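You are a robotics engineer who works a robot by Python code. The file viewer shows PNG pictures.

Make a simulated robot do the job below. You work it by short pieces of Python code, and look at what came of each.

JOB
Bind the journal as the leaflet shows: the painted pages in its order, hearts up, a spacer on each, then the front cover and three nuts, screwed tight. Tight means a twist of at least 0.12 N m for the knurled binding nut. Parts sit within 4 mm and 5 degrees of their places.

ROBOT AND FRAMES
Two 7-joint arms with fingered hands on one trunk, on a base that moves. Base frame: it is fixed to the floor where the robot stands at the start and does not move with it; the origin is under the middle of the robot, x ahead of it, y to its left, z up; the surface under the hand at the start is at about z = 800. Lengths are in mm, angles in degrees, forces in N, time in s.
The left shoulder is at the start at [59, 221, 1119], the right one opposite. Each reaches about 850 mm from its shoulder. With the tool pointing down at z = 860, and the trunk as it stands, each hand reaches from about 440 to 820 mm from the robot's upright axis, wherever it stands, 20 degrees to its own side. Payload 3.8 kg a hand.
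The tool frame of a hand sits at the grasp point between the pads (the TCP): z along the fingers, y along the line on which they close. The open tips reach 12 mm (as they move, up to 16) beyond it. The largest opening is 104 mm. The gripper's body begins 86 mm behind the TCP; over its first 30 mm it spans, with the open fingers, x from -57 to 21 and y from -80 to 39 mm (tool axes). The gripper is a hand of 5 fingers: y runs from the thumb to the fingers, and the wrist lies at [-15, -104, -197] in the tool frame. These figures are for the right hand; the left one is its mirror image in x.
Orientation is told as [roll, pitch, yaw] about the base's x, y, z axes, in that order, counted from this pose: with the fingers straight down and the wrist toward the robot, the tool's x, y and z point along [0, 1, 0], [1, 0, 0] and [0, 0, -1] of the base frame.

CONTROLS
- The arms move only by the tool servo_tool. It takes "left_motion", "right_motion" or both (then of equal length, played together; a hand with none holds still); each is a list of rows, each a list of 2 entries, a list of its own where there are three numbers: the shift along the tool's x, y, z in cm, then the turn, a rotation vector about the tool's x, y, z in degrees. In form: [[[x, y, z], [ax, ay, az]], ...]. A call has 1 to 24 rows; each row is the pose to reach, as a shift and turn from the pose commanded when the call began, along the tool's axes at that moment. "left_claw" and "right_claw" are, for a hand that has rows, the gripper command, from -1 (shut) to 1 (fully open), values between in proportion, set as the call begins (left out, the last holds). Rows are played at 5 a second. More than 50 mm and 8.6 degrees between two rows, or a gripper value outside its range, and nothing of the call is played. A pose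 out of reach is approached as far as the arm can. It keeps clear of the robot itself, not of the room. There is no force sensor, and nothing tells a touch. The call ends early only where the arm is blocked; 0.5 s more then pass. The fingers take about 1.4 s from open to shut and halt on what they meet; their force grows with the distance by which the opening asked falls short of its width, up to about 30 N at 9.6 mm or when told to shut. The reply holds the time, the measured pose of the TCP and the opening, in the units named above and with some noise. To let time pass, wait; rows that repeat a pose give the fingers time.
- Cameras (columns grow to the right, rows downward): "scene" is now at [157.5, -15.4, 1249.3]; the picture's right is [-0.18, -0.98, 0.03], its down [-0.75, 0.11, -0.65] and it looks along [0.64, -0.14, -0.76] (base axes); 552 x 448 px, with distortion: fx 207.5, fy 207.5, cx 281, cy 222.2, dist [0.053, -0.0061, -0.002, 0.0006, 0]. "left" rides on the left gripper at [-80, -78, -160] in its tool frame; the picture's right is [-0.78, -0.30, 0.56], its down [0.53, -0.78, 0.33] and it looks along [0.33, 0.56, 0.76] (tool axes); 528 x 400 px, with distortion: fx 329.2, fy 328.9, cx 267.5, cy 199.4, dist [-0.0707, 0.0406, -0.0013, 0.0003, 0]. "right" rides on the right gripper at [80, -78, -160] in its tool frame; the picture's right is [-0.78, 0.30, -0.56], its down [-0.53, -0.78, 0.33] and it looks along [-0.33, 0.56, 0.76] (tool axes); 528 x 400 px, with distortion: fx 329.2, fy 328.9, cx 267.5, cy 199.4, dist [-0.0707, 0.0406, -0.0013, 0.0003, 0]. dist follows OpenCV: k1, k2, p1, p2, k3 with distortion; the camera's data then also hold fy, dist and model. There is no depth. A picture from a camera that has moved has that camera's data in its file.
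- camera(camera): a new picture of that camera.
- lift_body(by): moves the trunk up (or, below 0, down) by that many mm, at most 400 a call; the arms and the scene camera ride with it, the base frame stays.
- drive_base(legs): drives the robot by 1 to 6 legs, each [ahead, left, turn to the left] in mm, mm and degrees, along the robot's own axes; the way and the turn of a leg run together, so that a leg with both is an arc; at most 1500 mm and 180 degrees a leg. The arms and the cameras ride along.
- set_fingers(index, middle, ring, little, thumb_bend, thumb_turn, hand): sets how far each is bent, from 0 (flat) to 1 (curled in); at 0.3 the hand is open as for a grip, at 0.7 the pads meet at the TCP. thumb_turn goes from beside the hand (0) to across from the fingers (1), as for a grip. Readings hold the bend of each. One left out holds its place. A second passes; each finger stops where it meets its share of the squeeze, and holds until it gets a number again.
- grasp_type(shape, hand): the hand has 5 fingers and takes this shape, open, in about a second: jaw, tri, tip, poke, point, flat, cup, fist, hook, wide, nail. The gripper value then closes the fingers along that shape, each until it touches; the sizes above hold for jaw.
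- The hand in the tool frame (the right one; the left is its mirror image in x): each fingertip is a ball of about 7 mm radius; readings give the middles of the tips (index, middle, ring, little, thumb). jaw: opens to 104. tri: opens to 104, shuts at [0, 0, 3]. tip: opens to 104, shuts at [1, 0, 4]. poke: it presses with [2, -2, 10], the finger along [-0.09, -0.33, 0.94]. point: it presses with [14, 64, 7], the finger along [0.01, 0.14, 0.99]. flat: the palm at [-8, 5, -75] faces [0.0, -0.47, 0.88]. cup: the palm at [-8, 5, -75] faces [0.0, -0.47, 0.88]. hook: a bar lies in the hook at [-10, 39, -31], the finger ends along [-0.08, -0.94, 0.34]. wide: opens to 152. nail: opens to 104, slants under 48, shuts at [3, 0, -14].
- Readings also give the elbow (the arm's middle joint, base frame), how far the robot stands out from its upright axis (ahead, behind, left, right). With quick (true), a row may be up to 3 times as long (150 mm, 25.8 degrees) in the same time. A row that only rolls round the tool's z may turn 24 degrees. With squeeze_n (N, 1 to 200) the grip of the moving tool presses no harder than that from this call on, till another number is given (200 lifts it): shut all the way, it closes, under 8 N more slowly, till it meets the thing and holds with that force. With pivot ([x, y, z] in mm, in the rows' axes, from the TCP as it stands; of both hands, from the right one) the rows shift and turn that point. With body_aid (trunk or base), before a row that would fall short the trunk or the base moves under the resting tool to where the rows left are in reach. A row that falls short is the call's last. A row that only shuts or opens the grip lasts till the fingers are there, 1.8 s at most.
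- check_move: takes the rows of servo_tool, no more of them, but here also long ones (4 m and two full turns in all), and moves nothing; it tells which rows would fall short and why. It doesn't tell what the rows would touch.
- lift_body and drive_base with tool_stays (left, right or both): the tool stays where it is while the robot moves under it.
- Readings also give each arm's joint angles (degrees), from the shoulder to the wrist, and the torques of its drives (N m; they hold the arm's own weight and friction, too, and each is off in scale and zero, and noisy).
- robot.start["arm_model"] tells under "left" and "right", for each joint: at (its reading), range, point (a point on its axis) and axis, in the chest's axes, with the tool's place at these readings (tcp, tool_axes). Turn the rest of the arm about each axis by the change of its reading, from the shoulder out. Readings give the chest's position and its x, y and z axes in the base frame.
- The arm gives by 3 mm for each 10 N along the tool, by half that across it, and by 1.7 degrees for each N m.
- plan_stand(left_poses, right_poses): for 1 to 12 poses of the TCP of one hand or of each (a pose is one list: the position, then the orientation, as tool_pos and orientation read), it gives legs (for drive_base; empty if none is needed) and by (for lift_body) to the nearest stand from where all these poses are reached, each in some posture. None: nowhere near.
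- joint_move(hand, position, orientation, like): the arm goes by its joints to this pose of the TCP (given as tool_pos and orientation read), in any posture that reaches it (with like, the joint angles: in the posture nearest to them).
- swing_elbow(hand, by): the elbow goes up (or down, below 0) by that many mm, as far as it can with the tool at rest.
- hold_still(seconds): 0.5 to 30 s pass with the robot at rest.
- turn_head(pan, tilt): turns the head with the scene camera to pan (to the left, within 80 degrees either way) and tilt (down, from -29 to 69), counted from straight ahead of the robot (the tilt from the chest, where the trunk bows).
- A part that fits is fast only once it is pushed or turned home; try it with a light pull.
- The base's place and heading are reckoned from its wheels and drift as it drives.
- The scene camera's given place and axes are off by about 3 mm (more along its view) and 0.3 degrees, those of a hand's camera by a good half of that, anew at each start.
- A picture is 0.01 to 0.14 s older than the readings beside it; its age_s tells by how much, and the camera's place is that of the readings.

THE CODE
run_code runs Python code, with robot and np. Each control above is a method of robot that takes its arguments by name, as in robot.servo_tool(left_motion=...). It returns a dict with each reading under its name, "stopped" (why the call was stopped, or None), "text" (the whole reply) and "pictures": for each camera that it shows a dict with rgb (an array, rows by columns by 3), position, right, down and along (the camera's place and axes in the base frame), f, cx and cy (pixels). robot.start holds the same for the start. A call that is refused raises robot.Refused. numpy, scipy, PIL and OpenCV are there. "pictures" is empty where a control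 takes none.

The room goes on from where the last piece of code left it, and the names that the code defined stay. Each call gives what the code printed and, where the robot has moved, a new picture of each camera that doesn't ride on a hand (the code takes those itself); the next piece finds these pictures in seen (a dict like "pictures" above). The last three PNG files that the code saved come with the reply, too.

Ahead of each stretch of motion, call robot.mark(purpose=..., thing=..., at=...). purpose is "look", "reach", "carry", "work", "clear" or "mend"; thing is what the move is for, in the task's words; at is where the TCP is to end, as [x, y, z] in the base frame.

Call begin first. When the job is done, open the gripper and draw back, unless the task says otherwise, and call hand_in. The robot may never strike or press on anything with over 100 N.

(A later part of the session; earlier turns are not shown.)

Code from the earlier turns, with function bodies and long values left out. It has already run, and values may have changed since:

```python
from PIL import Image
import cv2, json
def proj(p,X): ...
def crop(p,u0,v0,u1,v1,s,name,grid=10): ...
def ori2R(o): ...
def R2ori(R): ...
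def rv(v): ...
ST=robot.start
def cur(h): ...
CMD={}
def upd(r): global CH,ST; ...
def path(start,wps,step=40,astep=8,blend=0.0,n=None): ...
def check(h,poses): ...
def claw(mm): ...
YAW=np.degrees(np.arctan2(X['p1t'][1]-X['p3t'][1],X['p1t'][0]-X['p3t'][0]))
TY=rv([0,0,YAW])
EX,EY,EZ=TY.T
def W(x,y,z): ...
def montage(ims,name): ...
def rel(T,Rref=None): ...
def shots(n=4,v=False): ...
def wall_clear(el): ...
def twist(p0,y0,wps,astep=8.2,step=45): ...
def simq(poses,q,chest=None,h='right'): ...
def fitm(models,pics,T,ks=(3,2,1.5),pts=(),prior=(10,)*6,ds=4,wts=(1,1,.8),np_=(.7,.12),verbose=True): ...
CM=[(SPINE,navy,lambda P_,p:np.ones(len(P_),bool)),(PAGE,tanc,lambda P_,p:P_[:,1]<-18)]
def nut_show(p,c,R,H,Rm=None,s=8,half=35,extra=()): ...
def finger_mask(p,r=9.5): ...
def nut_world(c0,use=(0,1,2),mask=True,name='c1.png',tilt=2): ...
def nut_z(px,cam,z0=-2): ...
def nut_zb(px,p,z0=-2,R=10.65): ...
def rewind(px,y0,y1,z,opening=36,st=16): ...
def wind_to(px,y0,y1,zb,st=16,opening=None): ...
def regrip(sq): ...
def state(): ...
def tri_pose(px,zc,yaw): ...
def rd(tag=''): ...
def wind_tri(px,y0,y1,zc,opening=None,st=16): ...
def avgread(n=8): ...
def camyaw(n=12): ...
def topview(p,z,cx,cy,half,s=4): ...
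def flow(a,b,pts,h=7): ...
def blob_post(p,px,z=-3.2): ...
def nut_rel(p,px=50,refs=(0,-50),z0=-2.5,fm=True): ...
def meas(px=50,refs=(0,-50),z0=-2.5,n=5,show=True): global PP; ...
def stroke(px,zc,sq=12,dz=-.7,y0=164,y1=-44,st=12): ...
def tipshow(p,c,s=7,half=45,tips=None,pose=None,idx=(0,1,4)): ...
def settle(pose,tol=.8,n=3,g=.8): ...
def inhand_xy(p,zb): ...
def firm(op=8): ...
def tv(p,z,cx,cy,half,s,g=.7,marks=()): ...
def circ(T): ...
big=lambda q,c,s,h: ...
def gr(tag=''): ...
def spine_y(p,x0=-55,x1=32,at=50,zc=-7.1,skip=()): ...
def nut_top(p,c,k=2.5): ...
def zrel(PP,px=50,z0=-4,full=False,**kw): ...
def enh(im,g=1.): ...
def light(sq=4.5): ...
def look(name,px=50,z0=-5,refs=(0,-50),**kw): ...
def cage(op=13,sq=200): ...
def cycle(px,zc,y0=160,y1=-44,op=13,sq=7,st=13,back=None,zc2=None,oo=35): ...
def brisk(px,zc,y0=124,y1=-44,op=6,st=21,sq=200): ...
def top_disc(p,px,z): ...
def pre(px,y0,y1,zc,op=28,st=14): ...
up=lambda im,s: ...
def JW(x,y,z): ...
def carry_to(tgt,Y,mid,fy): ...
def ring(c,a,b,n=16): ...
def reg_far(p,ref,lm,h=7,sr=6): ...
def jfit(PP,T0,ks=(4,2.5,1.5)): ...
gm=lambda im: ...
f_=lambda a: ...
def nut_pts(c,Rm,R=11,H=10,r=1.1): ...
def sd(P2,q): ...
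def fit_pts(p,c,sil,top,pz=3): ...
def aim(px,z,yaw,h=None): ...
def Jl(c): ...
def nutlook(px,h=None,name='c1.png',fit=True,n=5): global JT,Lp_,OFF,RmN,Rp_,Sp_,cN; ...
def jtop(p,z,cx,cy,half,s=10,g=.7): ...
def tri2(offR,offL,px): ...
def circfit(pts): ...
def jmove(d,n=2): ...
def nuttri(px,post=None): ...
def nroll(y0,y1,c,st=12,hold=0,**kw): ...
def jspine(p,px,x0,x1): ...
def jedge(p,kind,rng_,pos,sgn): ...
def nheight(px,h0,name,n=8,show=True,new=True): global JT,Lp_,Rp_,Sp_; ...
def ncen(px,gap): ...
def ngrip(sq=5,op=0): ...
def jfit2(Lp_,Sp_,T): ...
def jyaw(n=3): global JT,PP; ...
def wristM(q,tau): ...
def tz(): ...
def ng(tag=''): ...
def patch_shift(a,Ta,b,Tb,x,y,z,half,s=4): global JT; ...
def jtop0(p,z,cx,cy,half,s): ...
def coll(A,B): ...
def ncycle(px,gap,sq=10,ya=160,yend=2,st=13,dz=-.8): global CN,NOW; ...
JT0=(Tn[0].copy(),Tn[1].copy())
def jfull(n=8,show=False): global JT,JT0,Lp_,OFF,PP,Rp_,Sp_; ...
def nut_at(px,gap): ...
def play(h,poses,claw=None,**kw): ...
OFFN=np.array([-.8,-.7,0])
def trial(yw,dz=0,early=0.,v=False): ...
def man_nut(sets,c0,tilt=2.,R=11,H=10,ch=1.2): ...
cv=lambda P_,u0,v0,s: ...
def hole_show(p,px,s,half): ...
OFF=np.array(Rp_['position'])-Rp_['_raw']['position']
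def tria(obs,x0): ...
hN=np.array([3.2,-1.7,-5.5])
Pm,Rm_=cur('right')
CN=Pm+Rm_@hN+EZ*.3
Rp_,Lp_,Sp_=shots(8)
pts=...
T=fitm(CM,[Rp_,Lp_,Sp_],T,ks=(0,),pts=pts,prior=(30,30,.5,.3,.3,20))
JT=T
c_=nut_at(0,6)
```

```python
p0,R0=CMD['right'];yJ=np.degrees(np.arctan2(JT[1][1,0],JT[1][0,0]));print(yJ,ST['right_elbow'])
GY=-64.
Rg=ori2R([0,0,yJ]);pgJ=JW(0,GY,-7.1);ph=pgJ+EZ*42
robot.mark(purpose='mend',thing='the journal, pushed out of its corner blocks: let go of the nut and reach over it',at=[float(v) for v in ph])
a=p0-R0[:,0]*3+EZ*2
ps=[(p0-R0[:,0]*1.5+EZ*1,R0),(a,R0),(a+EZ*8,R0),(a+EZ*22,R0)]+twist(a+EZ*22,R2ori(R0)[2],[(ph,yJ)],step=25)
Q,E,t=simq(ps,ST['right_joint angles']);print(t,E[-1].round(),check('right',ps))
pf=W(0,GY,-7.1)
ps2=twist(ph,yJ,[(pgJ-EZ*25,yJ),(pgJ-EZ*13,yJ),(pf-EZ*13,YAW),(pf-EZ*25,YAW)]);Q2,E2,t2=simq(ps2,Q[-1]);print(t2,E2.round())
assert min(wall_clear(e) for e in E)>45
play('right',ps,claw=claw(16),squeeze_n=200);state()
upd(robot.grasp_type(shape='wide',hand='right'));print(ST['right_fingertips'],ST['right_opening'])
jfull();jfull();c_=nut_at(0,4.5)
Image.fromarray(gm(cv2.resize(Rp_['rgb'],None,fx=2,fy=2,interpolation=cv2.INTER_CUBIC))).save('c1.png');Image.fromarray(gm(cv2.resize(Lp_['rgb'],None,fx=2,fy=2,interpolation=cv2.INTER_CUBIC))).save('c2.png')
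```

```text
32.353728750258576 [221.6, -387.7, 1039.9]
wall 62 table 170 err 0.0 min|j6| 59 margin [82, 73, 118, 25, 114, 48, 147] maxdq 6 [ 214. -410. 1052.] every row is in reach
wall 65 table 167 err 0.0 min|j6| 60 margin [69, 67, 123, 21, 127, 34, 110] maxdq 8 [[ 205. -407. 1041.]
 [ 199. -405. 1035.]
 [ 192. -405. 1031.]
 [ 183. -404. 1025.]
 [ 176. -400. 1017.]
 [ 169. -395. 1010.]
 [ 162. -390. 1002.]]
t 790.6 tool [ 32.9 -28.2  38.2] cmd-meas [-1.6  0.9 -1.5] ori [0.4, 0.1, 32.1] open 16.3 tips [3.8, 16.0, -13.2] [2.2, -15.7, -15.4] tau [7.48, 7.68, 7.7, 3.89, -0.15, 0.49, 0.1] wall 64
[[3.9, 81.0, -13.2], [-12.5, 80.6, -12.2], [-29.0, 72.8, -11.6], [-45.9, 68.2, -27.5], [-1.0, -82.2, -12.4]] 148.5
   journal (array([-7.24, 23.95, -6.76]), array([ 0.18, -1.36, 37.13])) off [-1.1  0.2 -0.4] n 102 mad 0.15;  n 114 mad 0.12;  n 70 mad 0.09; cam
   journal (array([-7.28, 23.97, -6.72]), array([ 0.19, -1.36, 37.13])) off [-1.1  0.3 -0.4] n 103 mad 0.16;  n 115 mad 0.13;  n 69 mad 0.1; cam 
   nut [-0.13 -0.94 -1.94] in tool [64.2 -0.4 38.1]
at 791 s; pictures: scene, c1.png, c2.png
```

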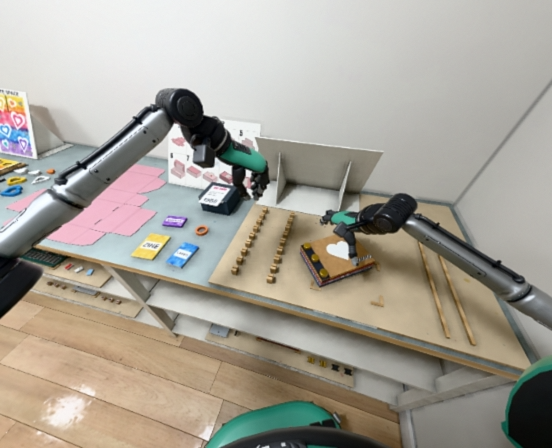

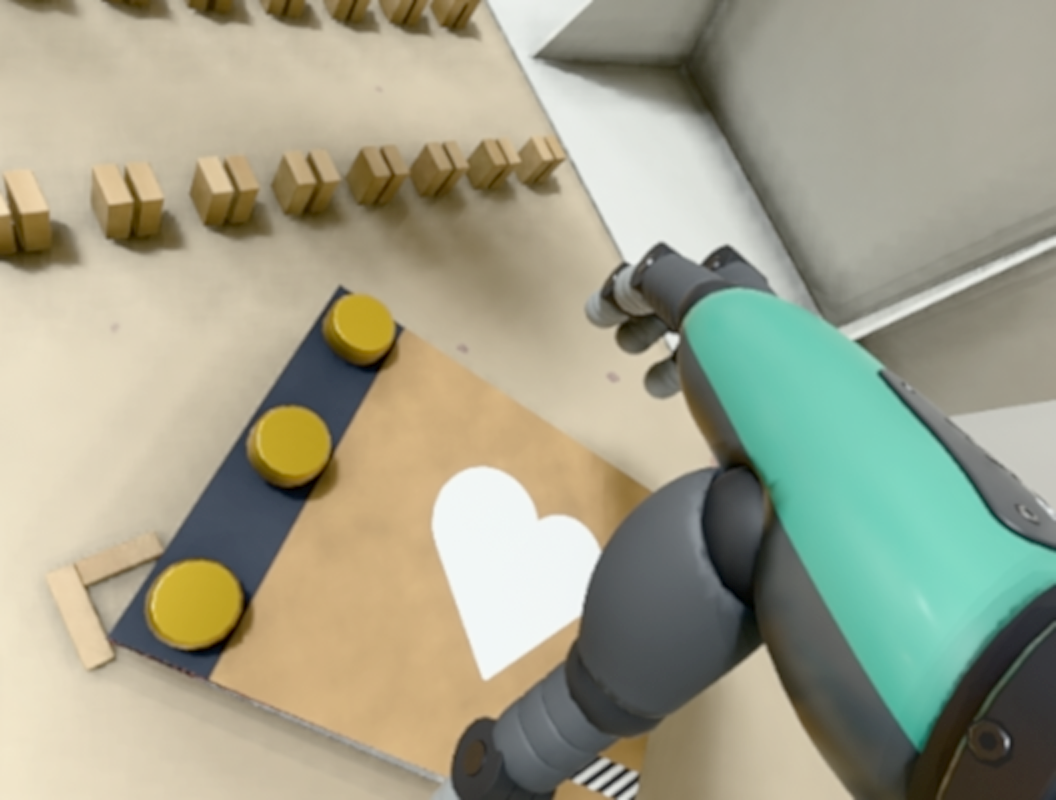

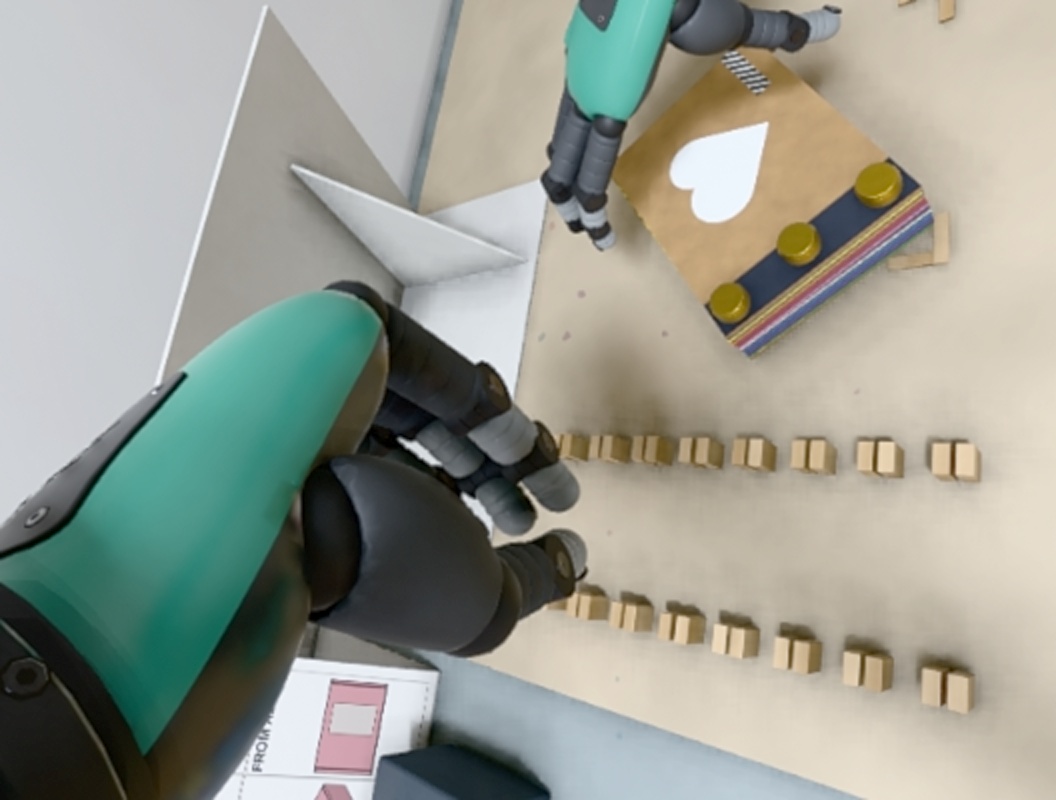

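```python
P,R_=cur('right');Pt=P+OFF
im=np.ascontiguousarray(cv2.resize(gm(Rp_['rgb'])[280:400,180:380],None,fx=6,fy=6,interpolation=cv2.INTER_CUBIC))
for y in range(-90,-20,10):
    for z in range(-70,1,10):
        uv=proj(Rp_,Pt+R_@np.array([0,y,z]));q=(int((uv[0]-180+.5)*6),int((uv[1]-280+.5)*6))
        cv2.circle(im,q,2,(255,0,0),-1);cv2.putText(im,'%d,%d'%(y,z),q,0,.35,(255,255,0),1)
Image.fromarray(im).save('c1.png')
im=np.ascontiguousarray(cv2.resize(gm(Lp_['rgb'])[0:140,260:440],None,fx=7,fy=7,interpolation=cv2.INTER_CUBIC))
for x,ys in((0,range(-90,-20,10)),(4,range(50,100,10))):
  for y in ys:
    for z in range(-70,1,10):
        uv=proj(Lp_,Pt+R_@np.array([x,y,z]));q=(int((uv[0]-260+.5)*7),int((uv[1]-0+.5)*7))
        cv2.circle(im,q,2,(255,0,0),-1);cv2.putText(im,'%d,%d'%(y,z),q,0,.3,(255,255,0),1)
Image.fromarray(im).save('c2.png')
```

```text
at 791 s; pictures: c1.png, c2.png
```

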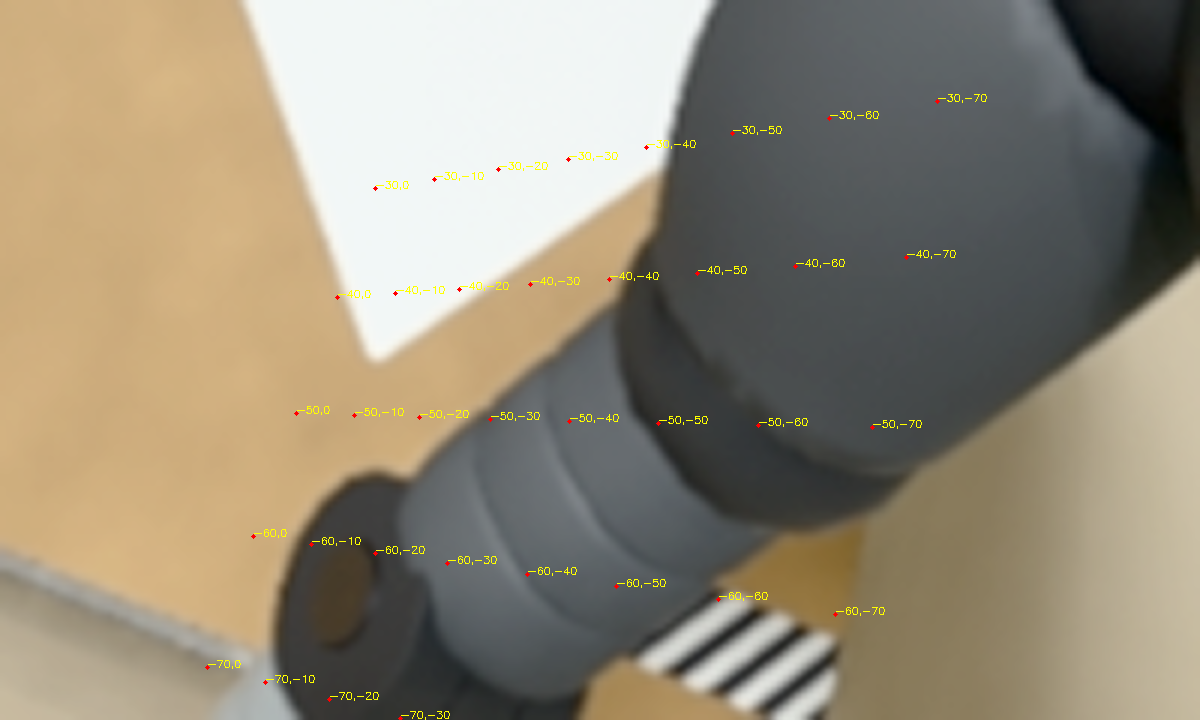

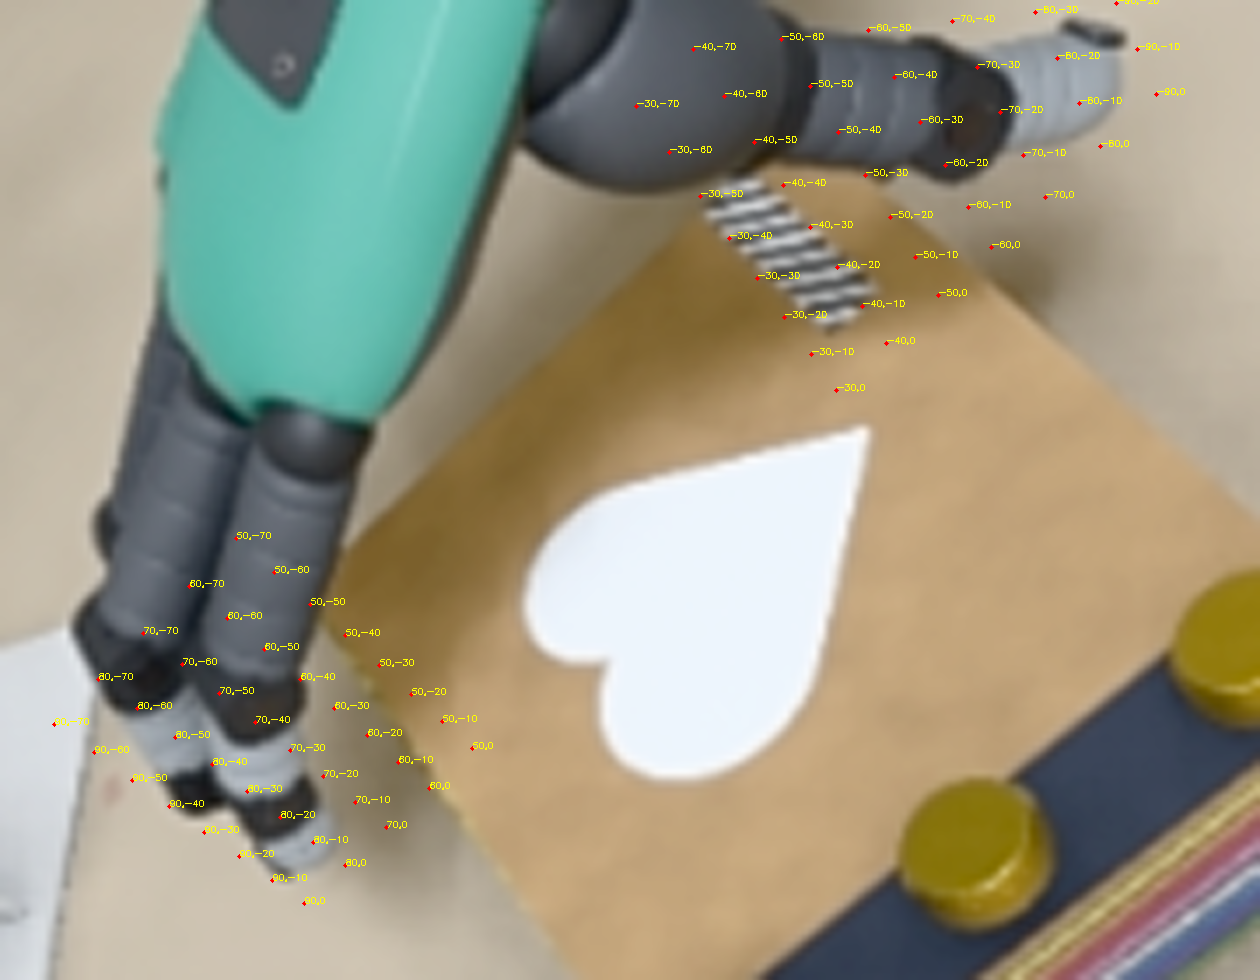

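```python
print(ST['right_bend'],ST['left_bend'],ST['left_fingertips'],ST['left_opening'])
zb=811.6-865.51+4
montage([tv(Lp_,zb,-60,5,25,16),tv(Rp_,zb,-60,5,25,16)],'c1.png')
montage([tv(Sp_,zb,-60,-160,25,16),tv(Lp_,zb,-60,-160,25,16)],'c2.png')
montage([tv(Sp_,zb,60,-160,25,16),tv(Sp_,zb,-60,5,25,16)],'c3.png')
```

```text
[0.16, 0.17, 0.21, 0.16, 0.0, 1.0] [0.68, 0.68, 0.68, 0.68, 0.68, 1.0] [[-5.9, 9.1, 4.0], [10.9, 9.9, 4.3], [27.7, 9.9, -1.3], [42.8, 12.4, -11.7], [-0.2, -10.1, 2.5]] 4.8
at 791 s; pictures: c1.png, c2.png, c3.png
```

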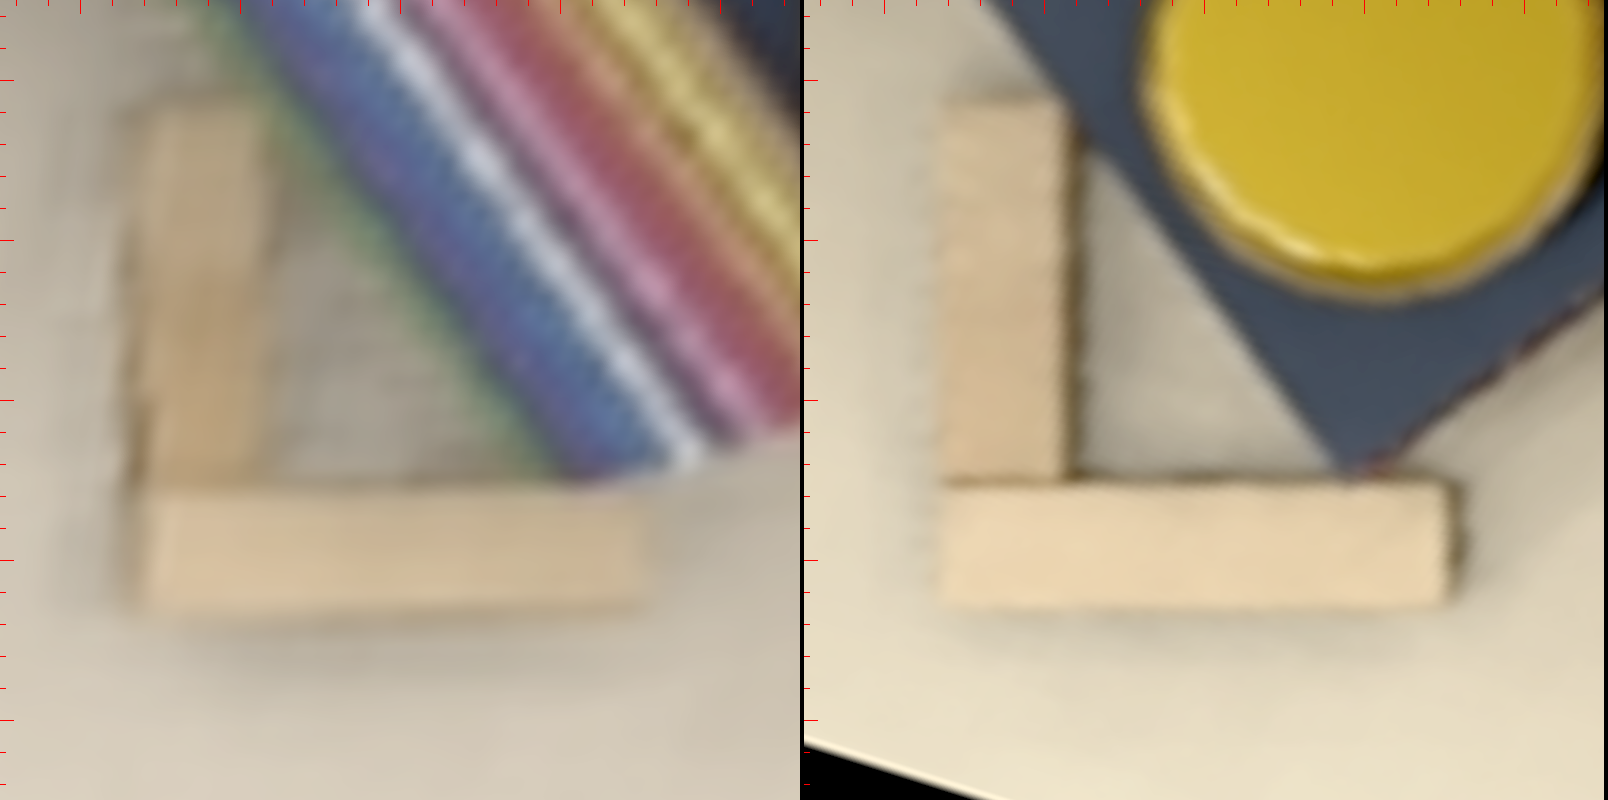

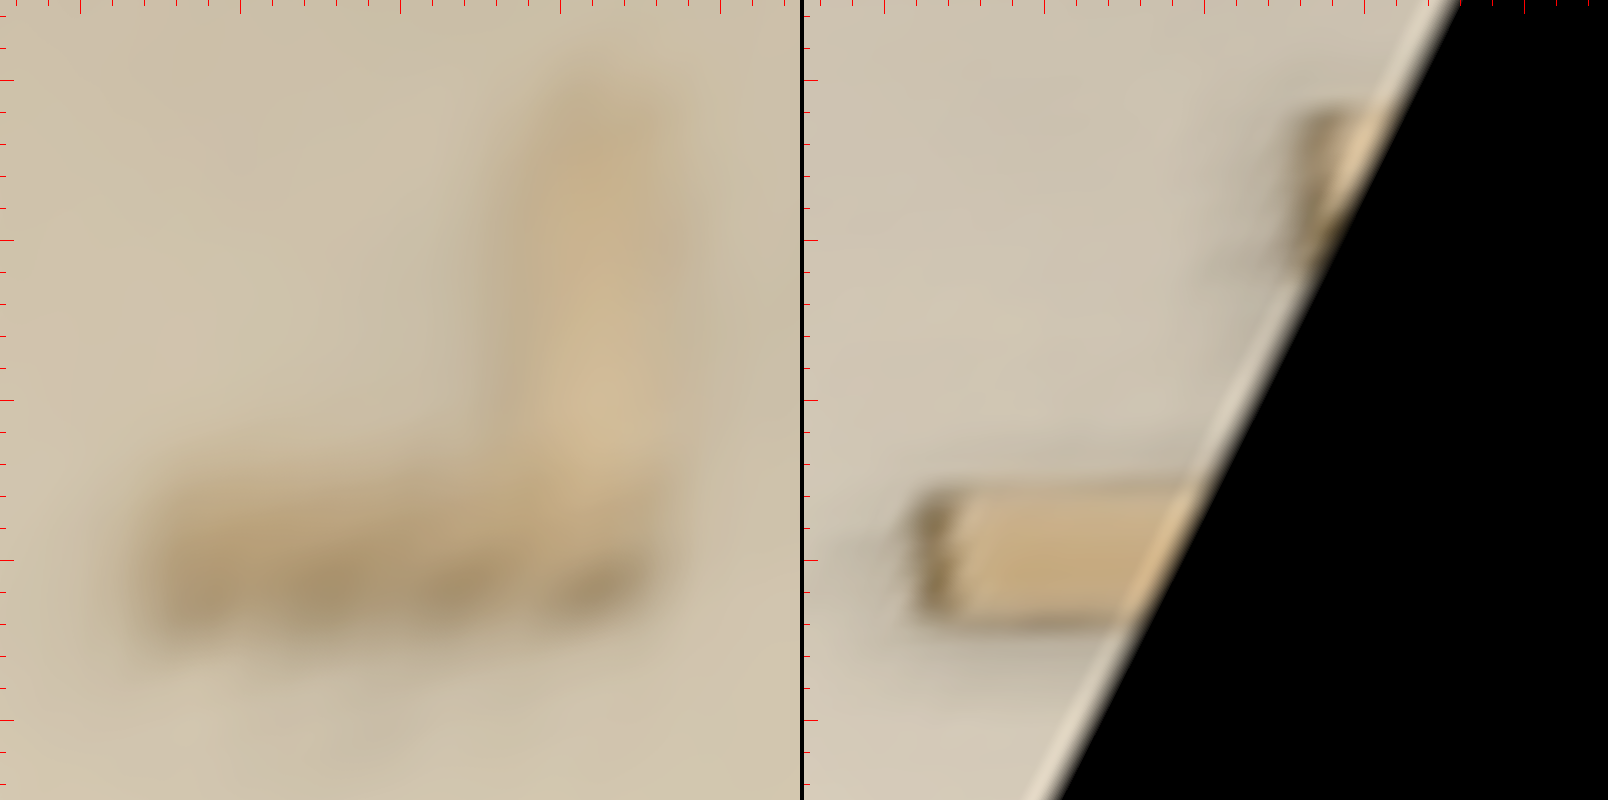

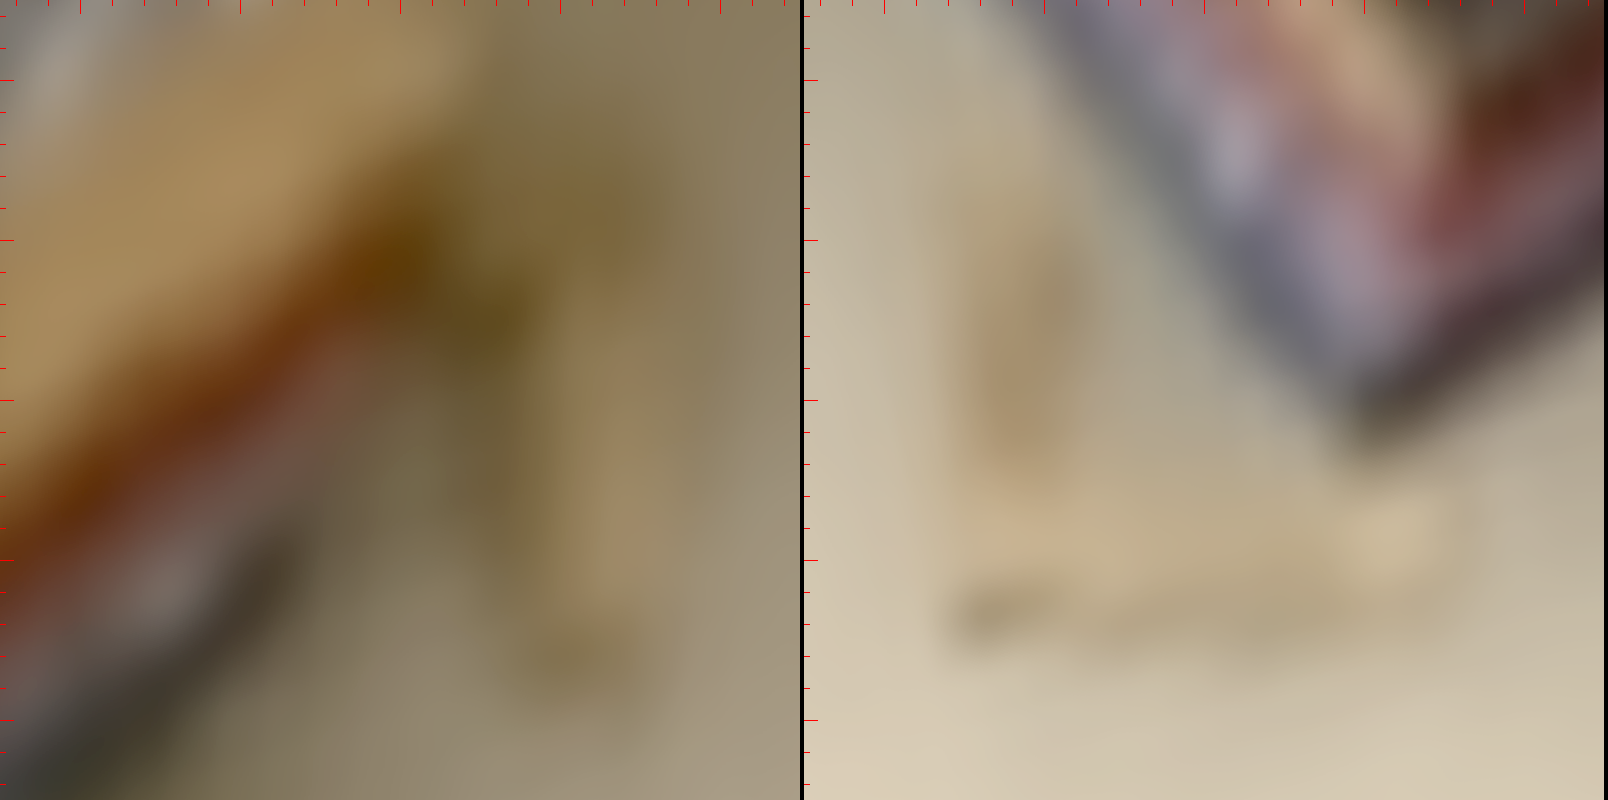

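```python
robot.mark(purpose='mend',thing='the journal: grip it across its width to set it back in its corner blocks',at=[float(v) for v in JW(6,GY,-27)])
upd(robot.set_fingers(index=.09,middle=.09,ring=.1,little=.03,thumb_bend=.25,hand='right'));print(ST['right_fingertips'],ST['right_opening'],ST['right_bend'])
jfull();P,R_=cur('right');Pt=P+OFF
def gridL(Pt,R_,name='c2.png',box=(260,0,440,160)):
    u0,v0,u1,v1=box;im=np.ascontiguousarray(cv2.resize(gm(Lp_['rgb'])[v0:v1,u0:u1],None,fx=7,fy=7,interpolation=cv2.INTER_CUBIC))
    for x,ys in((0,range(-80,-30,10)),(4,range(60,110,10))):
      for y in ys:
        for z in range(-60,11,10):
            uv=proj(Lp_,Pt+R_@np.array([x,y,z]));q=(int((uv[0]-u0+.5)*7),int((uv[1]-v0+.5)*7))
            cv2.circle(im,q,2,(255,0,0),-1);cv2.putText(im,'%d,%d'%(y,z),q,0,.3,(255,255,0),1)
    Image.fromarray(im).save(name)
gridL(Pt,R_)
im=np.ascontiguousarray(cv2.resize(gm(Rp_['rgb'])[280:400,180:380],None,fx=6,fy=6,interpolation=cv2.INTER_CUBIC))
for y in range(-80,-20,10):
    for z in range(-70,11,10):
        uv=proj(Rp_,Pt+R_@np.array([0,y,z]));q=(int((uv[0]-180+.5)*6),int((uv[1]-280+.5)*6))
        cv2.circle(im,q,2,(255,0,0),-1);cv2.putText(im,'%d,%d'%(y,z),q,0,.35,(255,0,255),1)
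Image.fromarray(im).save('c1.png')
```

```text
[[9.7, 85.8, -13.9], [-10.6, 87.2, -6.3], [-31.2, 86.0, -13.1], [-51.9, 75.1, -34.4], [-17.9, -61.1, -2.7]] 135.5 [0.1, 0.13, 0.1, 0.01, 0.21, 1.0]
   journal (array([-7.23, 23.88, -6.83]), array([ 0.17, -1.4 , 37.14])) off [-1.   0.2 -0.4] n 104 mad 0.16;  n 104 mad 0.1;  n 67 mad 0.1; cam [
at 793 s; pictures: scene, c2.png, c1.png
```

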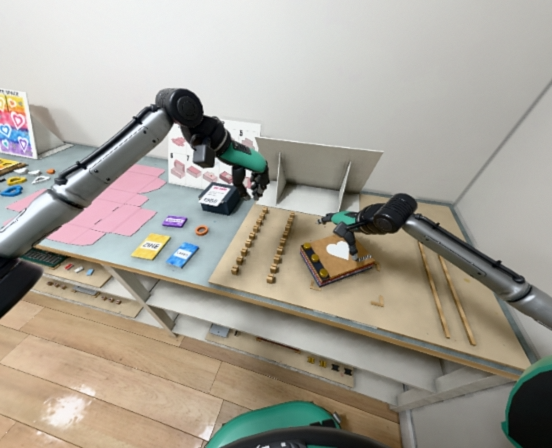

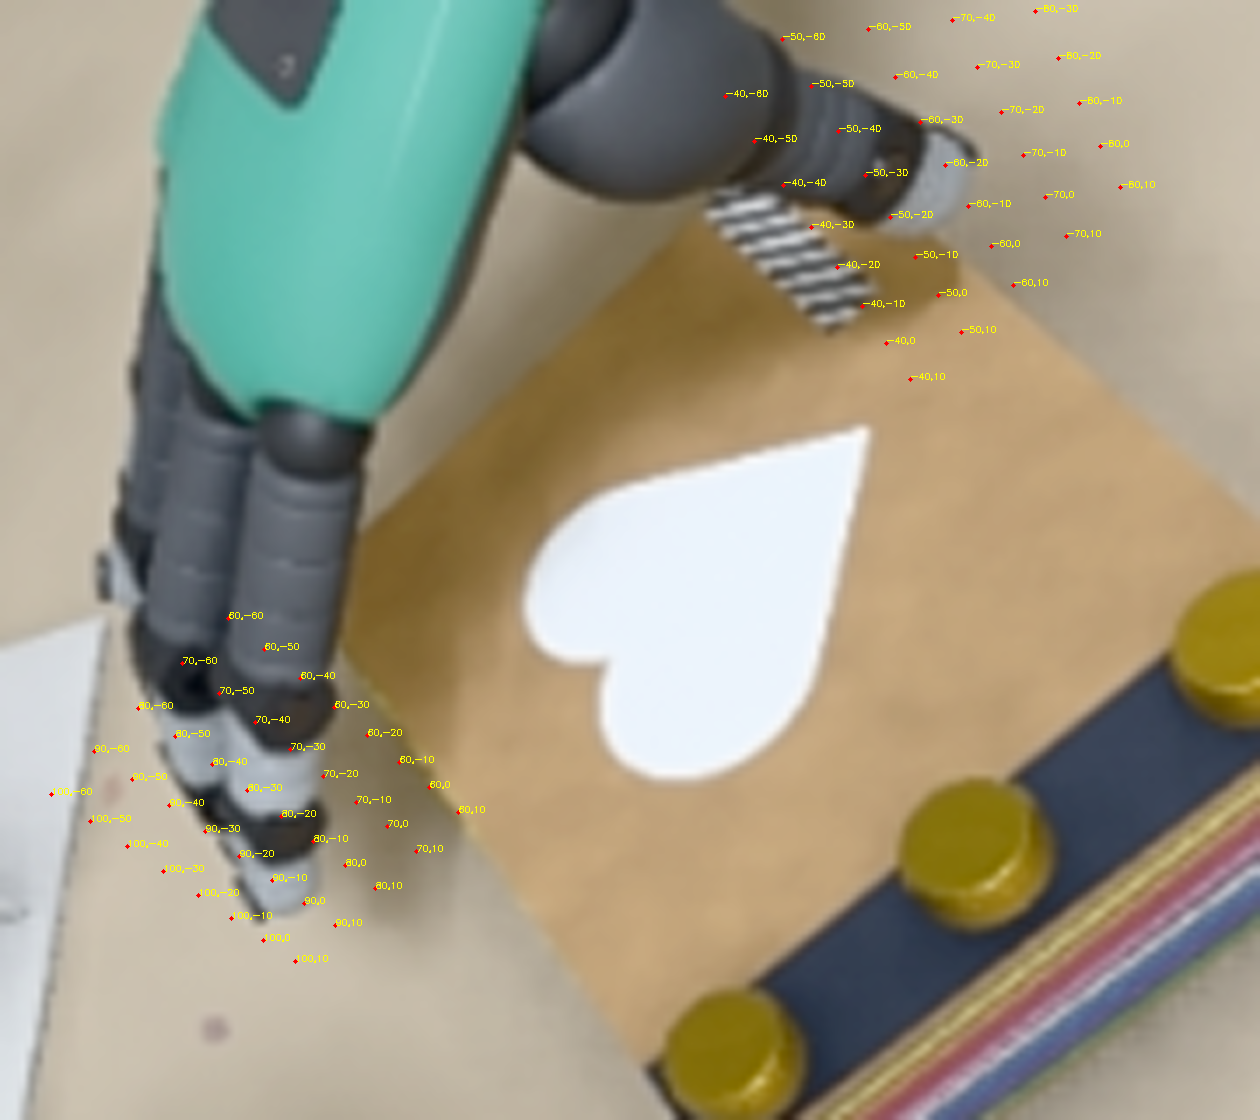

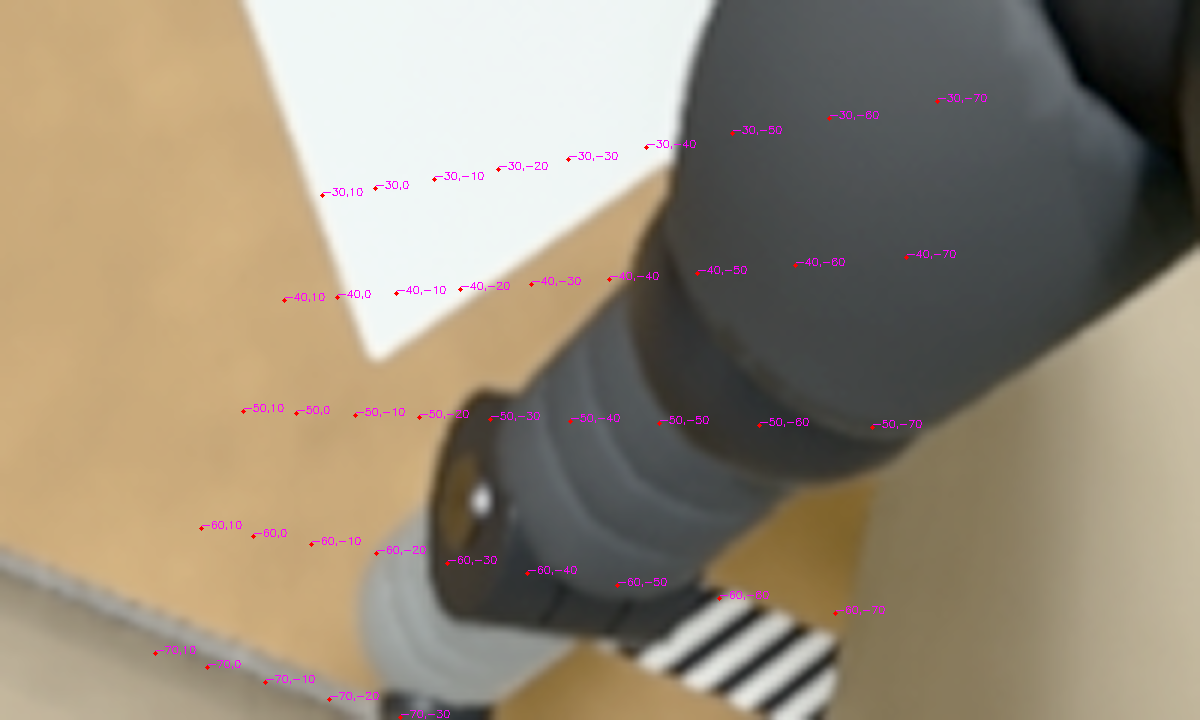

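```python
upd(robot.set_fingers(index=.03,middle=.03,ring=.03,little=0.,thumb_bend=.21,hand='right'));print(ST['right_fingertips'],ST['right_opening'],ST['right_bend'])
jfull();P,R_=cur('right');Pt=P+OFF;gridL(Pt,R_)
```

```text
[[12.2, 93.7, -21.6], [-11.8, 102.2, -15.7], [-31.7, 94.1, -20.1], [-53.1, 77.0, -36.9], [-16.9, -63.5, -2.9]] 147.1 [0.01, 0.03, 0.03, 0.0, 0.29, 1.0]
   journal (array([-7.2 , 23.88, -6.85]), array([ 0.14, -1.41, 37.11])) off [-1.1  0.  -0.4] n 104 mad 0.16;  n 104 mad 0.11;  n 64 mad 0.13; cam
at 794 s; pictures: scene, c2.png
```

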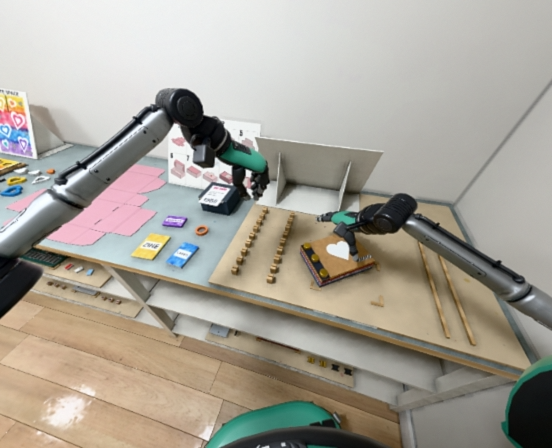

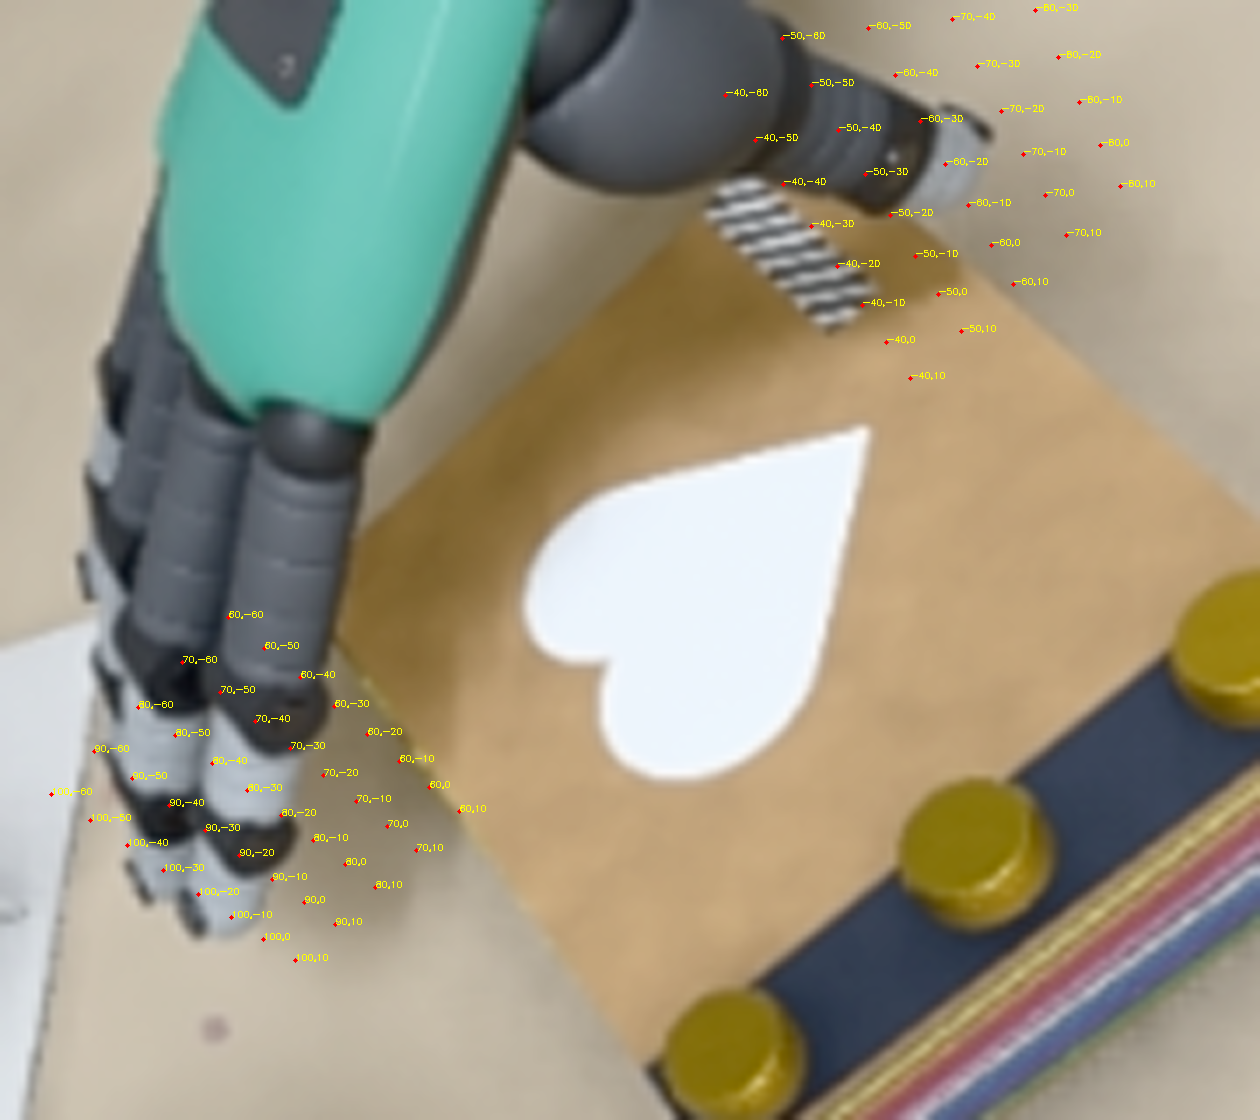

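```python
Rg=JT[1]@ori2R([0,0,0])@rv([4,0,0]);print(R2ori(Rg))
th=np.array(ST['right_fingertips'][4]);thW=JW(-78.3,-64,-7.1-8)
pg=thW-Rg@th-OFF*[1,1,1];print(pg,Jl(pg))
for f_ in ST['right_fingertips']: print(Jl(pg+OFF+Rg@np.array(f_)).round(1))
p0,R0=CMD['right']
ps=path((p0,R0),[(pg+EZ*26,Rg),(pg+EZ*12,Rg),(pg,Rg)],step=13)
Q,E,t=simq(ps,ST['right_joint angles']);print(len(ps),t,check('right',ps));assert min(wall_clear(e) for e in E)>45
play('right',ps);state();jfull();P,R_=cur('right')
for f_ in ST['right_fingertips']: print(Jl(P+OFF+R_@np.array(f_)).round(1))
crop(Lp_,290,0,490,190,5,'c2.png');crop(Sp_,285,205,405,315,8,'c3.png')
```

```text
[-0.31  2.65 32.31]
[475.09 -78.78 845.1 ] [-14.25 -47.72 -22.09]
[ 79.8 -34.9  -7.4]
[ 87.9 -58.9 -13.9]
[ 80.1 -78.8  -8.9]
[  64.2 -100.2    9. ]
[-78.3 -64.  -15.1]
5 wall 63 table 174 err 0.0 min|j6| 64 margin [79, 74, 121, 25, 124, 47, 145] maxdq 1 every row is in reach
t 795.4 tool [ 11.  -21.7 -18. ] cmd-meas [-0.4 -0.9 -2.4] ori [-0.4, 2.8, 32.2] open 145.4 tips [10.6, 92.7, -21.0] [-16.9, -63.5, -2.9] tau [6.78, 7.26, 7.61, 4.86, -0.35, 0.62, 0.19] wall 73
   journal (array([-7.16, 23.63, -6.91]), array([ 0.51, -1.54, 37.08])) off [-1.4  0.7  0.5] n 74 mad 0.15;  n 66 mad 0.13;  n 62 mad 0.29; cam [
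[ 80.  -35.2  -5.1]
[ 89.1 -57.6 -10.9]
[ 81.4 -77.2  -4.5]
[ 65.5 -98.7  12.4]
[-77.1 -62.5 -11. ]
at 795 s; pictures: scene, c2.png, c3.png
```

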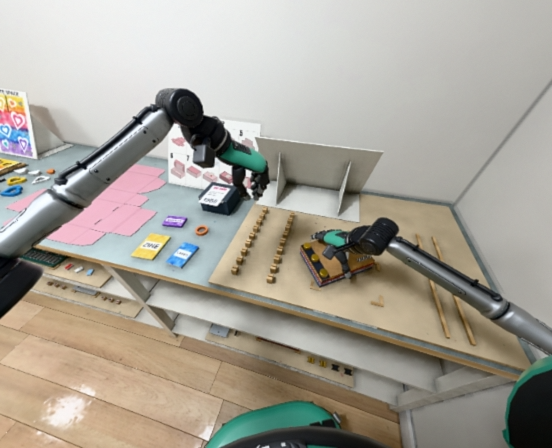

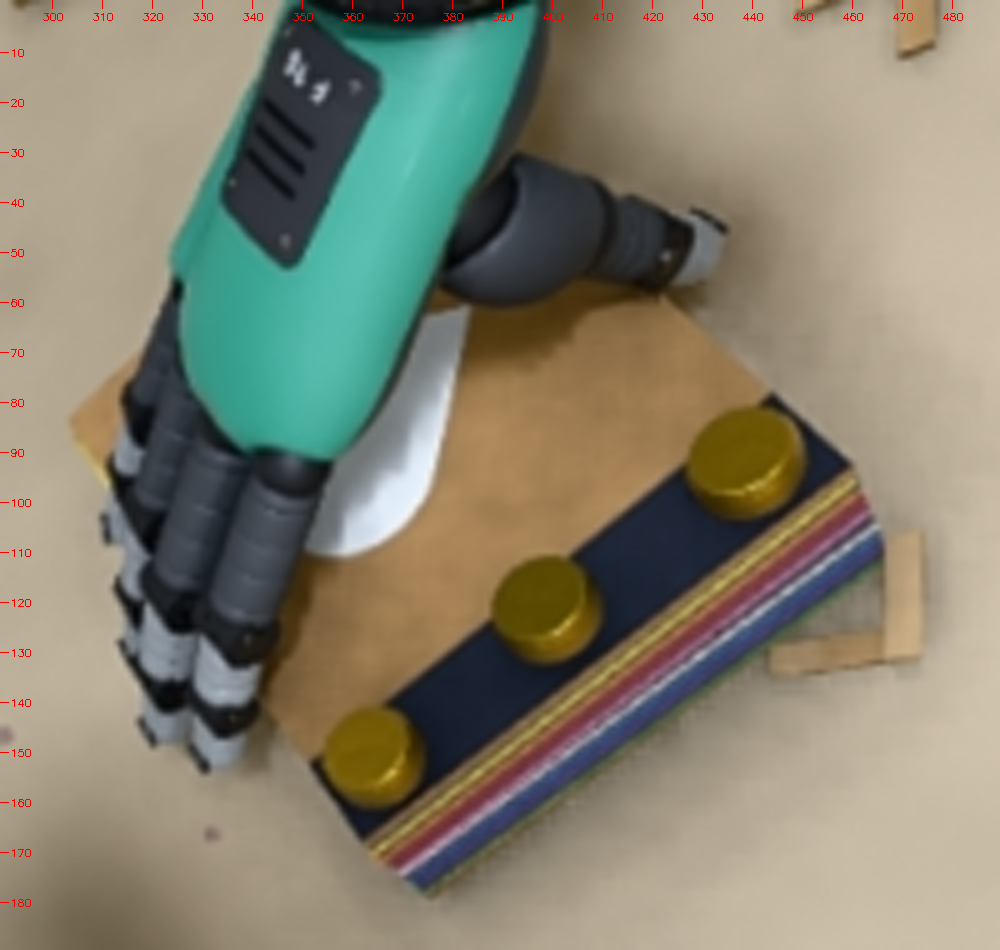

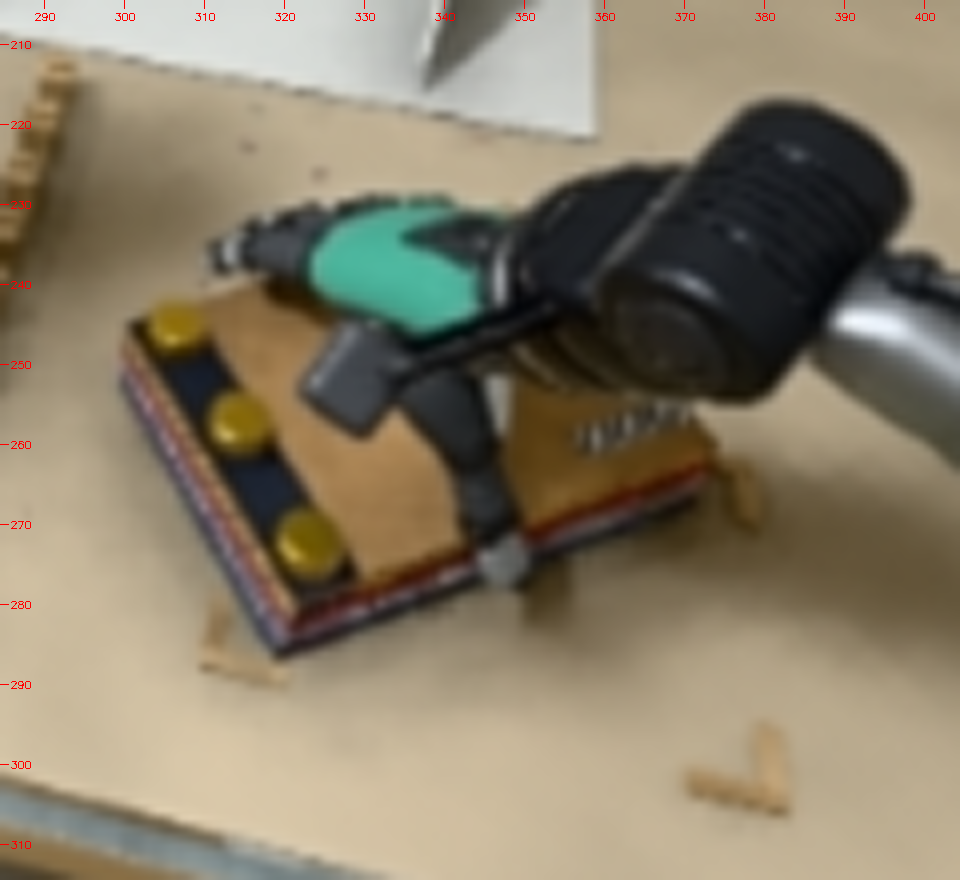

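```python
p0,R0=CMD['right'];play('right',[(p0-EZ*5.5,R0)])
upd(robot.set_fingers(index=.35,middle=.35,ring=.35,thumb_bend=.42,hand='right'));state();print(ST['right_fingertips'],ST['right_bend'])
jfull();P,R_=cur('right')
for f_ in ST['right_fingertips']: print(Jl(P+OFF+R_@np.array(f_)).round(1))
crop(Lp_,290,0,490,190,5,'c2.png');crop(Sp_,285,205,405,315,8,'c3.png')
```

```text
t 797.4 tool [ 16.4 -19.8 -16.9] cmd-meas [-5.9 -2.9 -9. ] ori [-0.2, 2.0, 32.0] open 130.0 tips [8.1, 71.8, -4.0] [-20.2, -70.8, -6.7] tau [2.11, 7.04, 1.81, 1.99, 0.93, -0.98, -0.14] wall 72
[[8.1, 71.8, -4.0], [-12.8, 68.3, 5.0], [-28.9, 66.7, -1.9], [-53.1, 77.0, -36.9], [-20.2, -70.8, -6.7]] [0.22, 0.24, 0.25, 0.0, 0.0, 1.0]
   journal (array([-5.36, 12.69, -7.59]), array([ 0.36, -1.68, 34.16])) off [-2.3 -0.5 -0.5] n 7 mad 0.09;  n 8 mad 0.75;  n 41 mad 0.42; cam [-1
[ 68.7 -27.  -19.1]
[ 65.6 -48.  -27.8]
[ 65.2 -64.2 -20.8]
[ 78.8 -87.8  13.4]
[-72.  -61.8  -7.2]
at 802 s; pictures: scene, c2.png, c3.png
```

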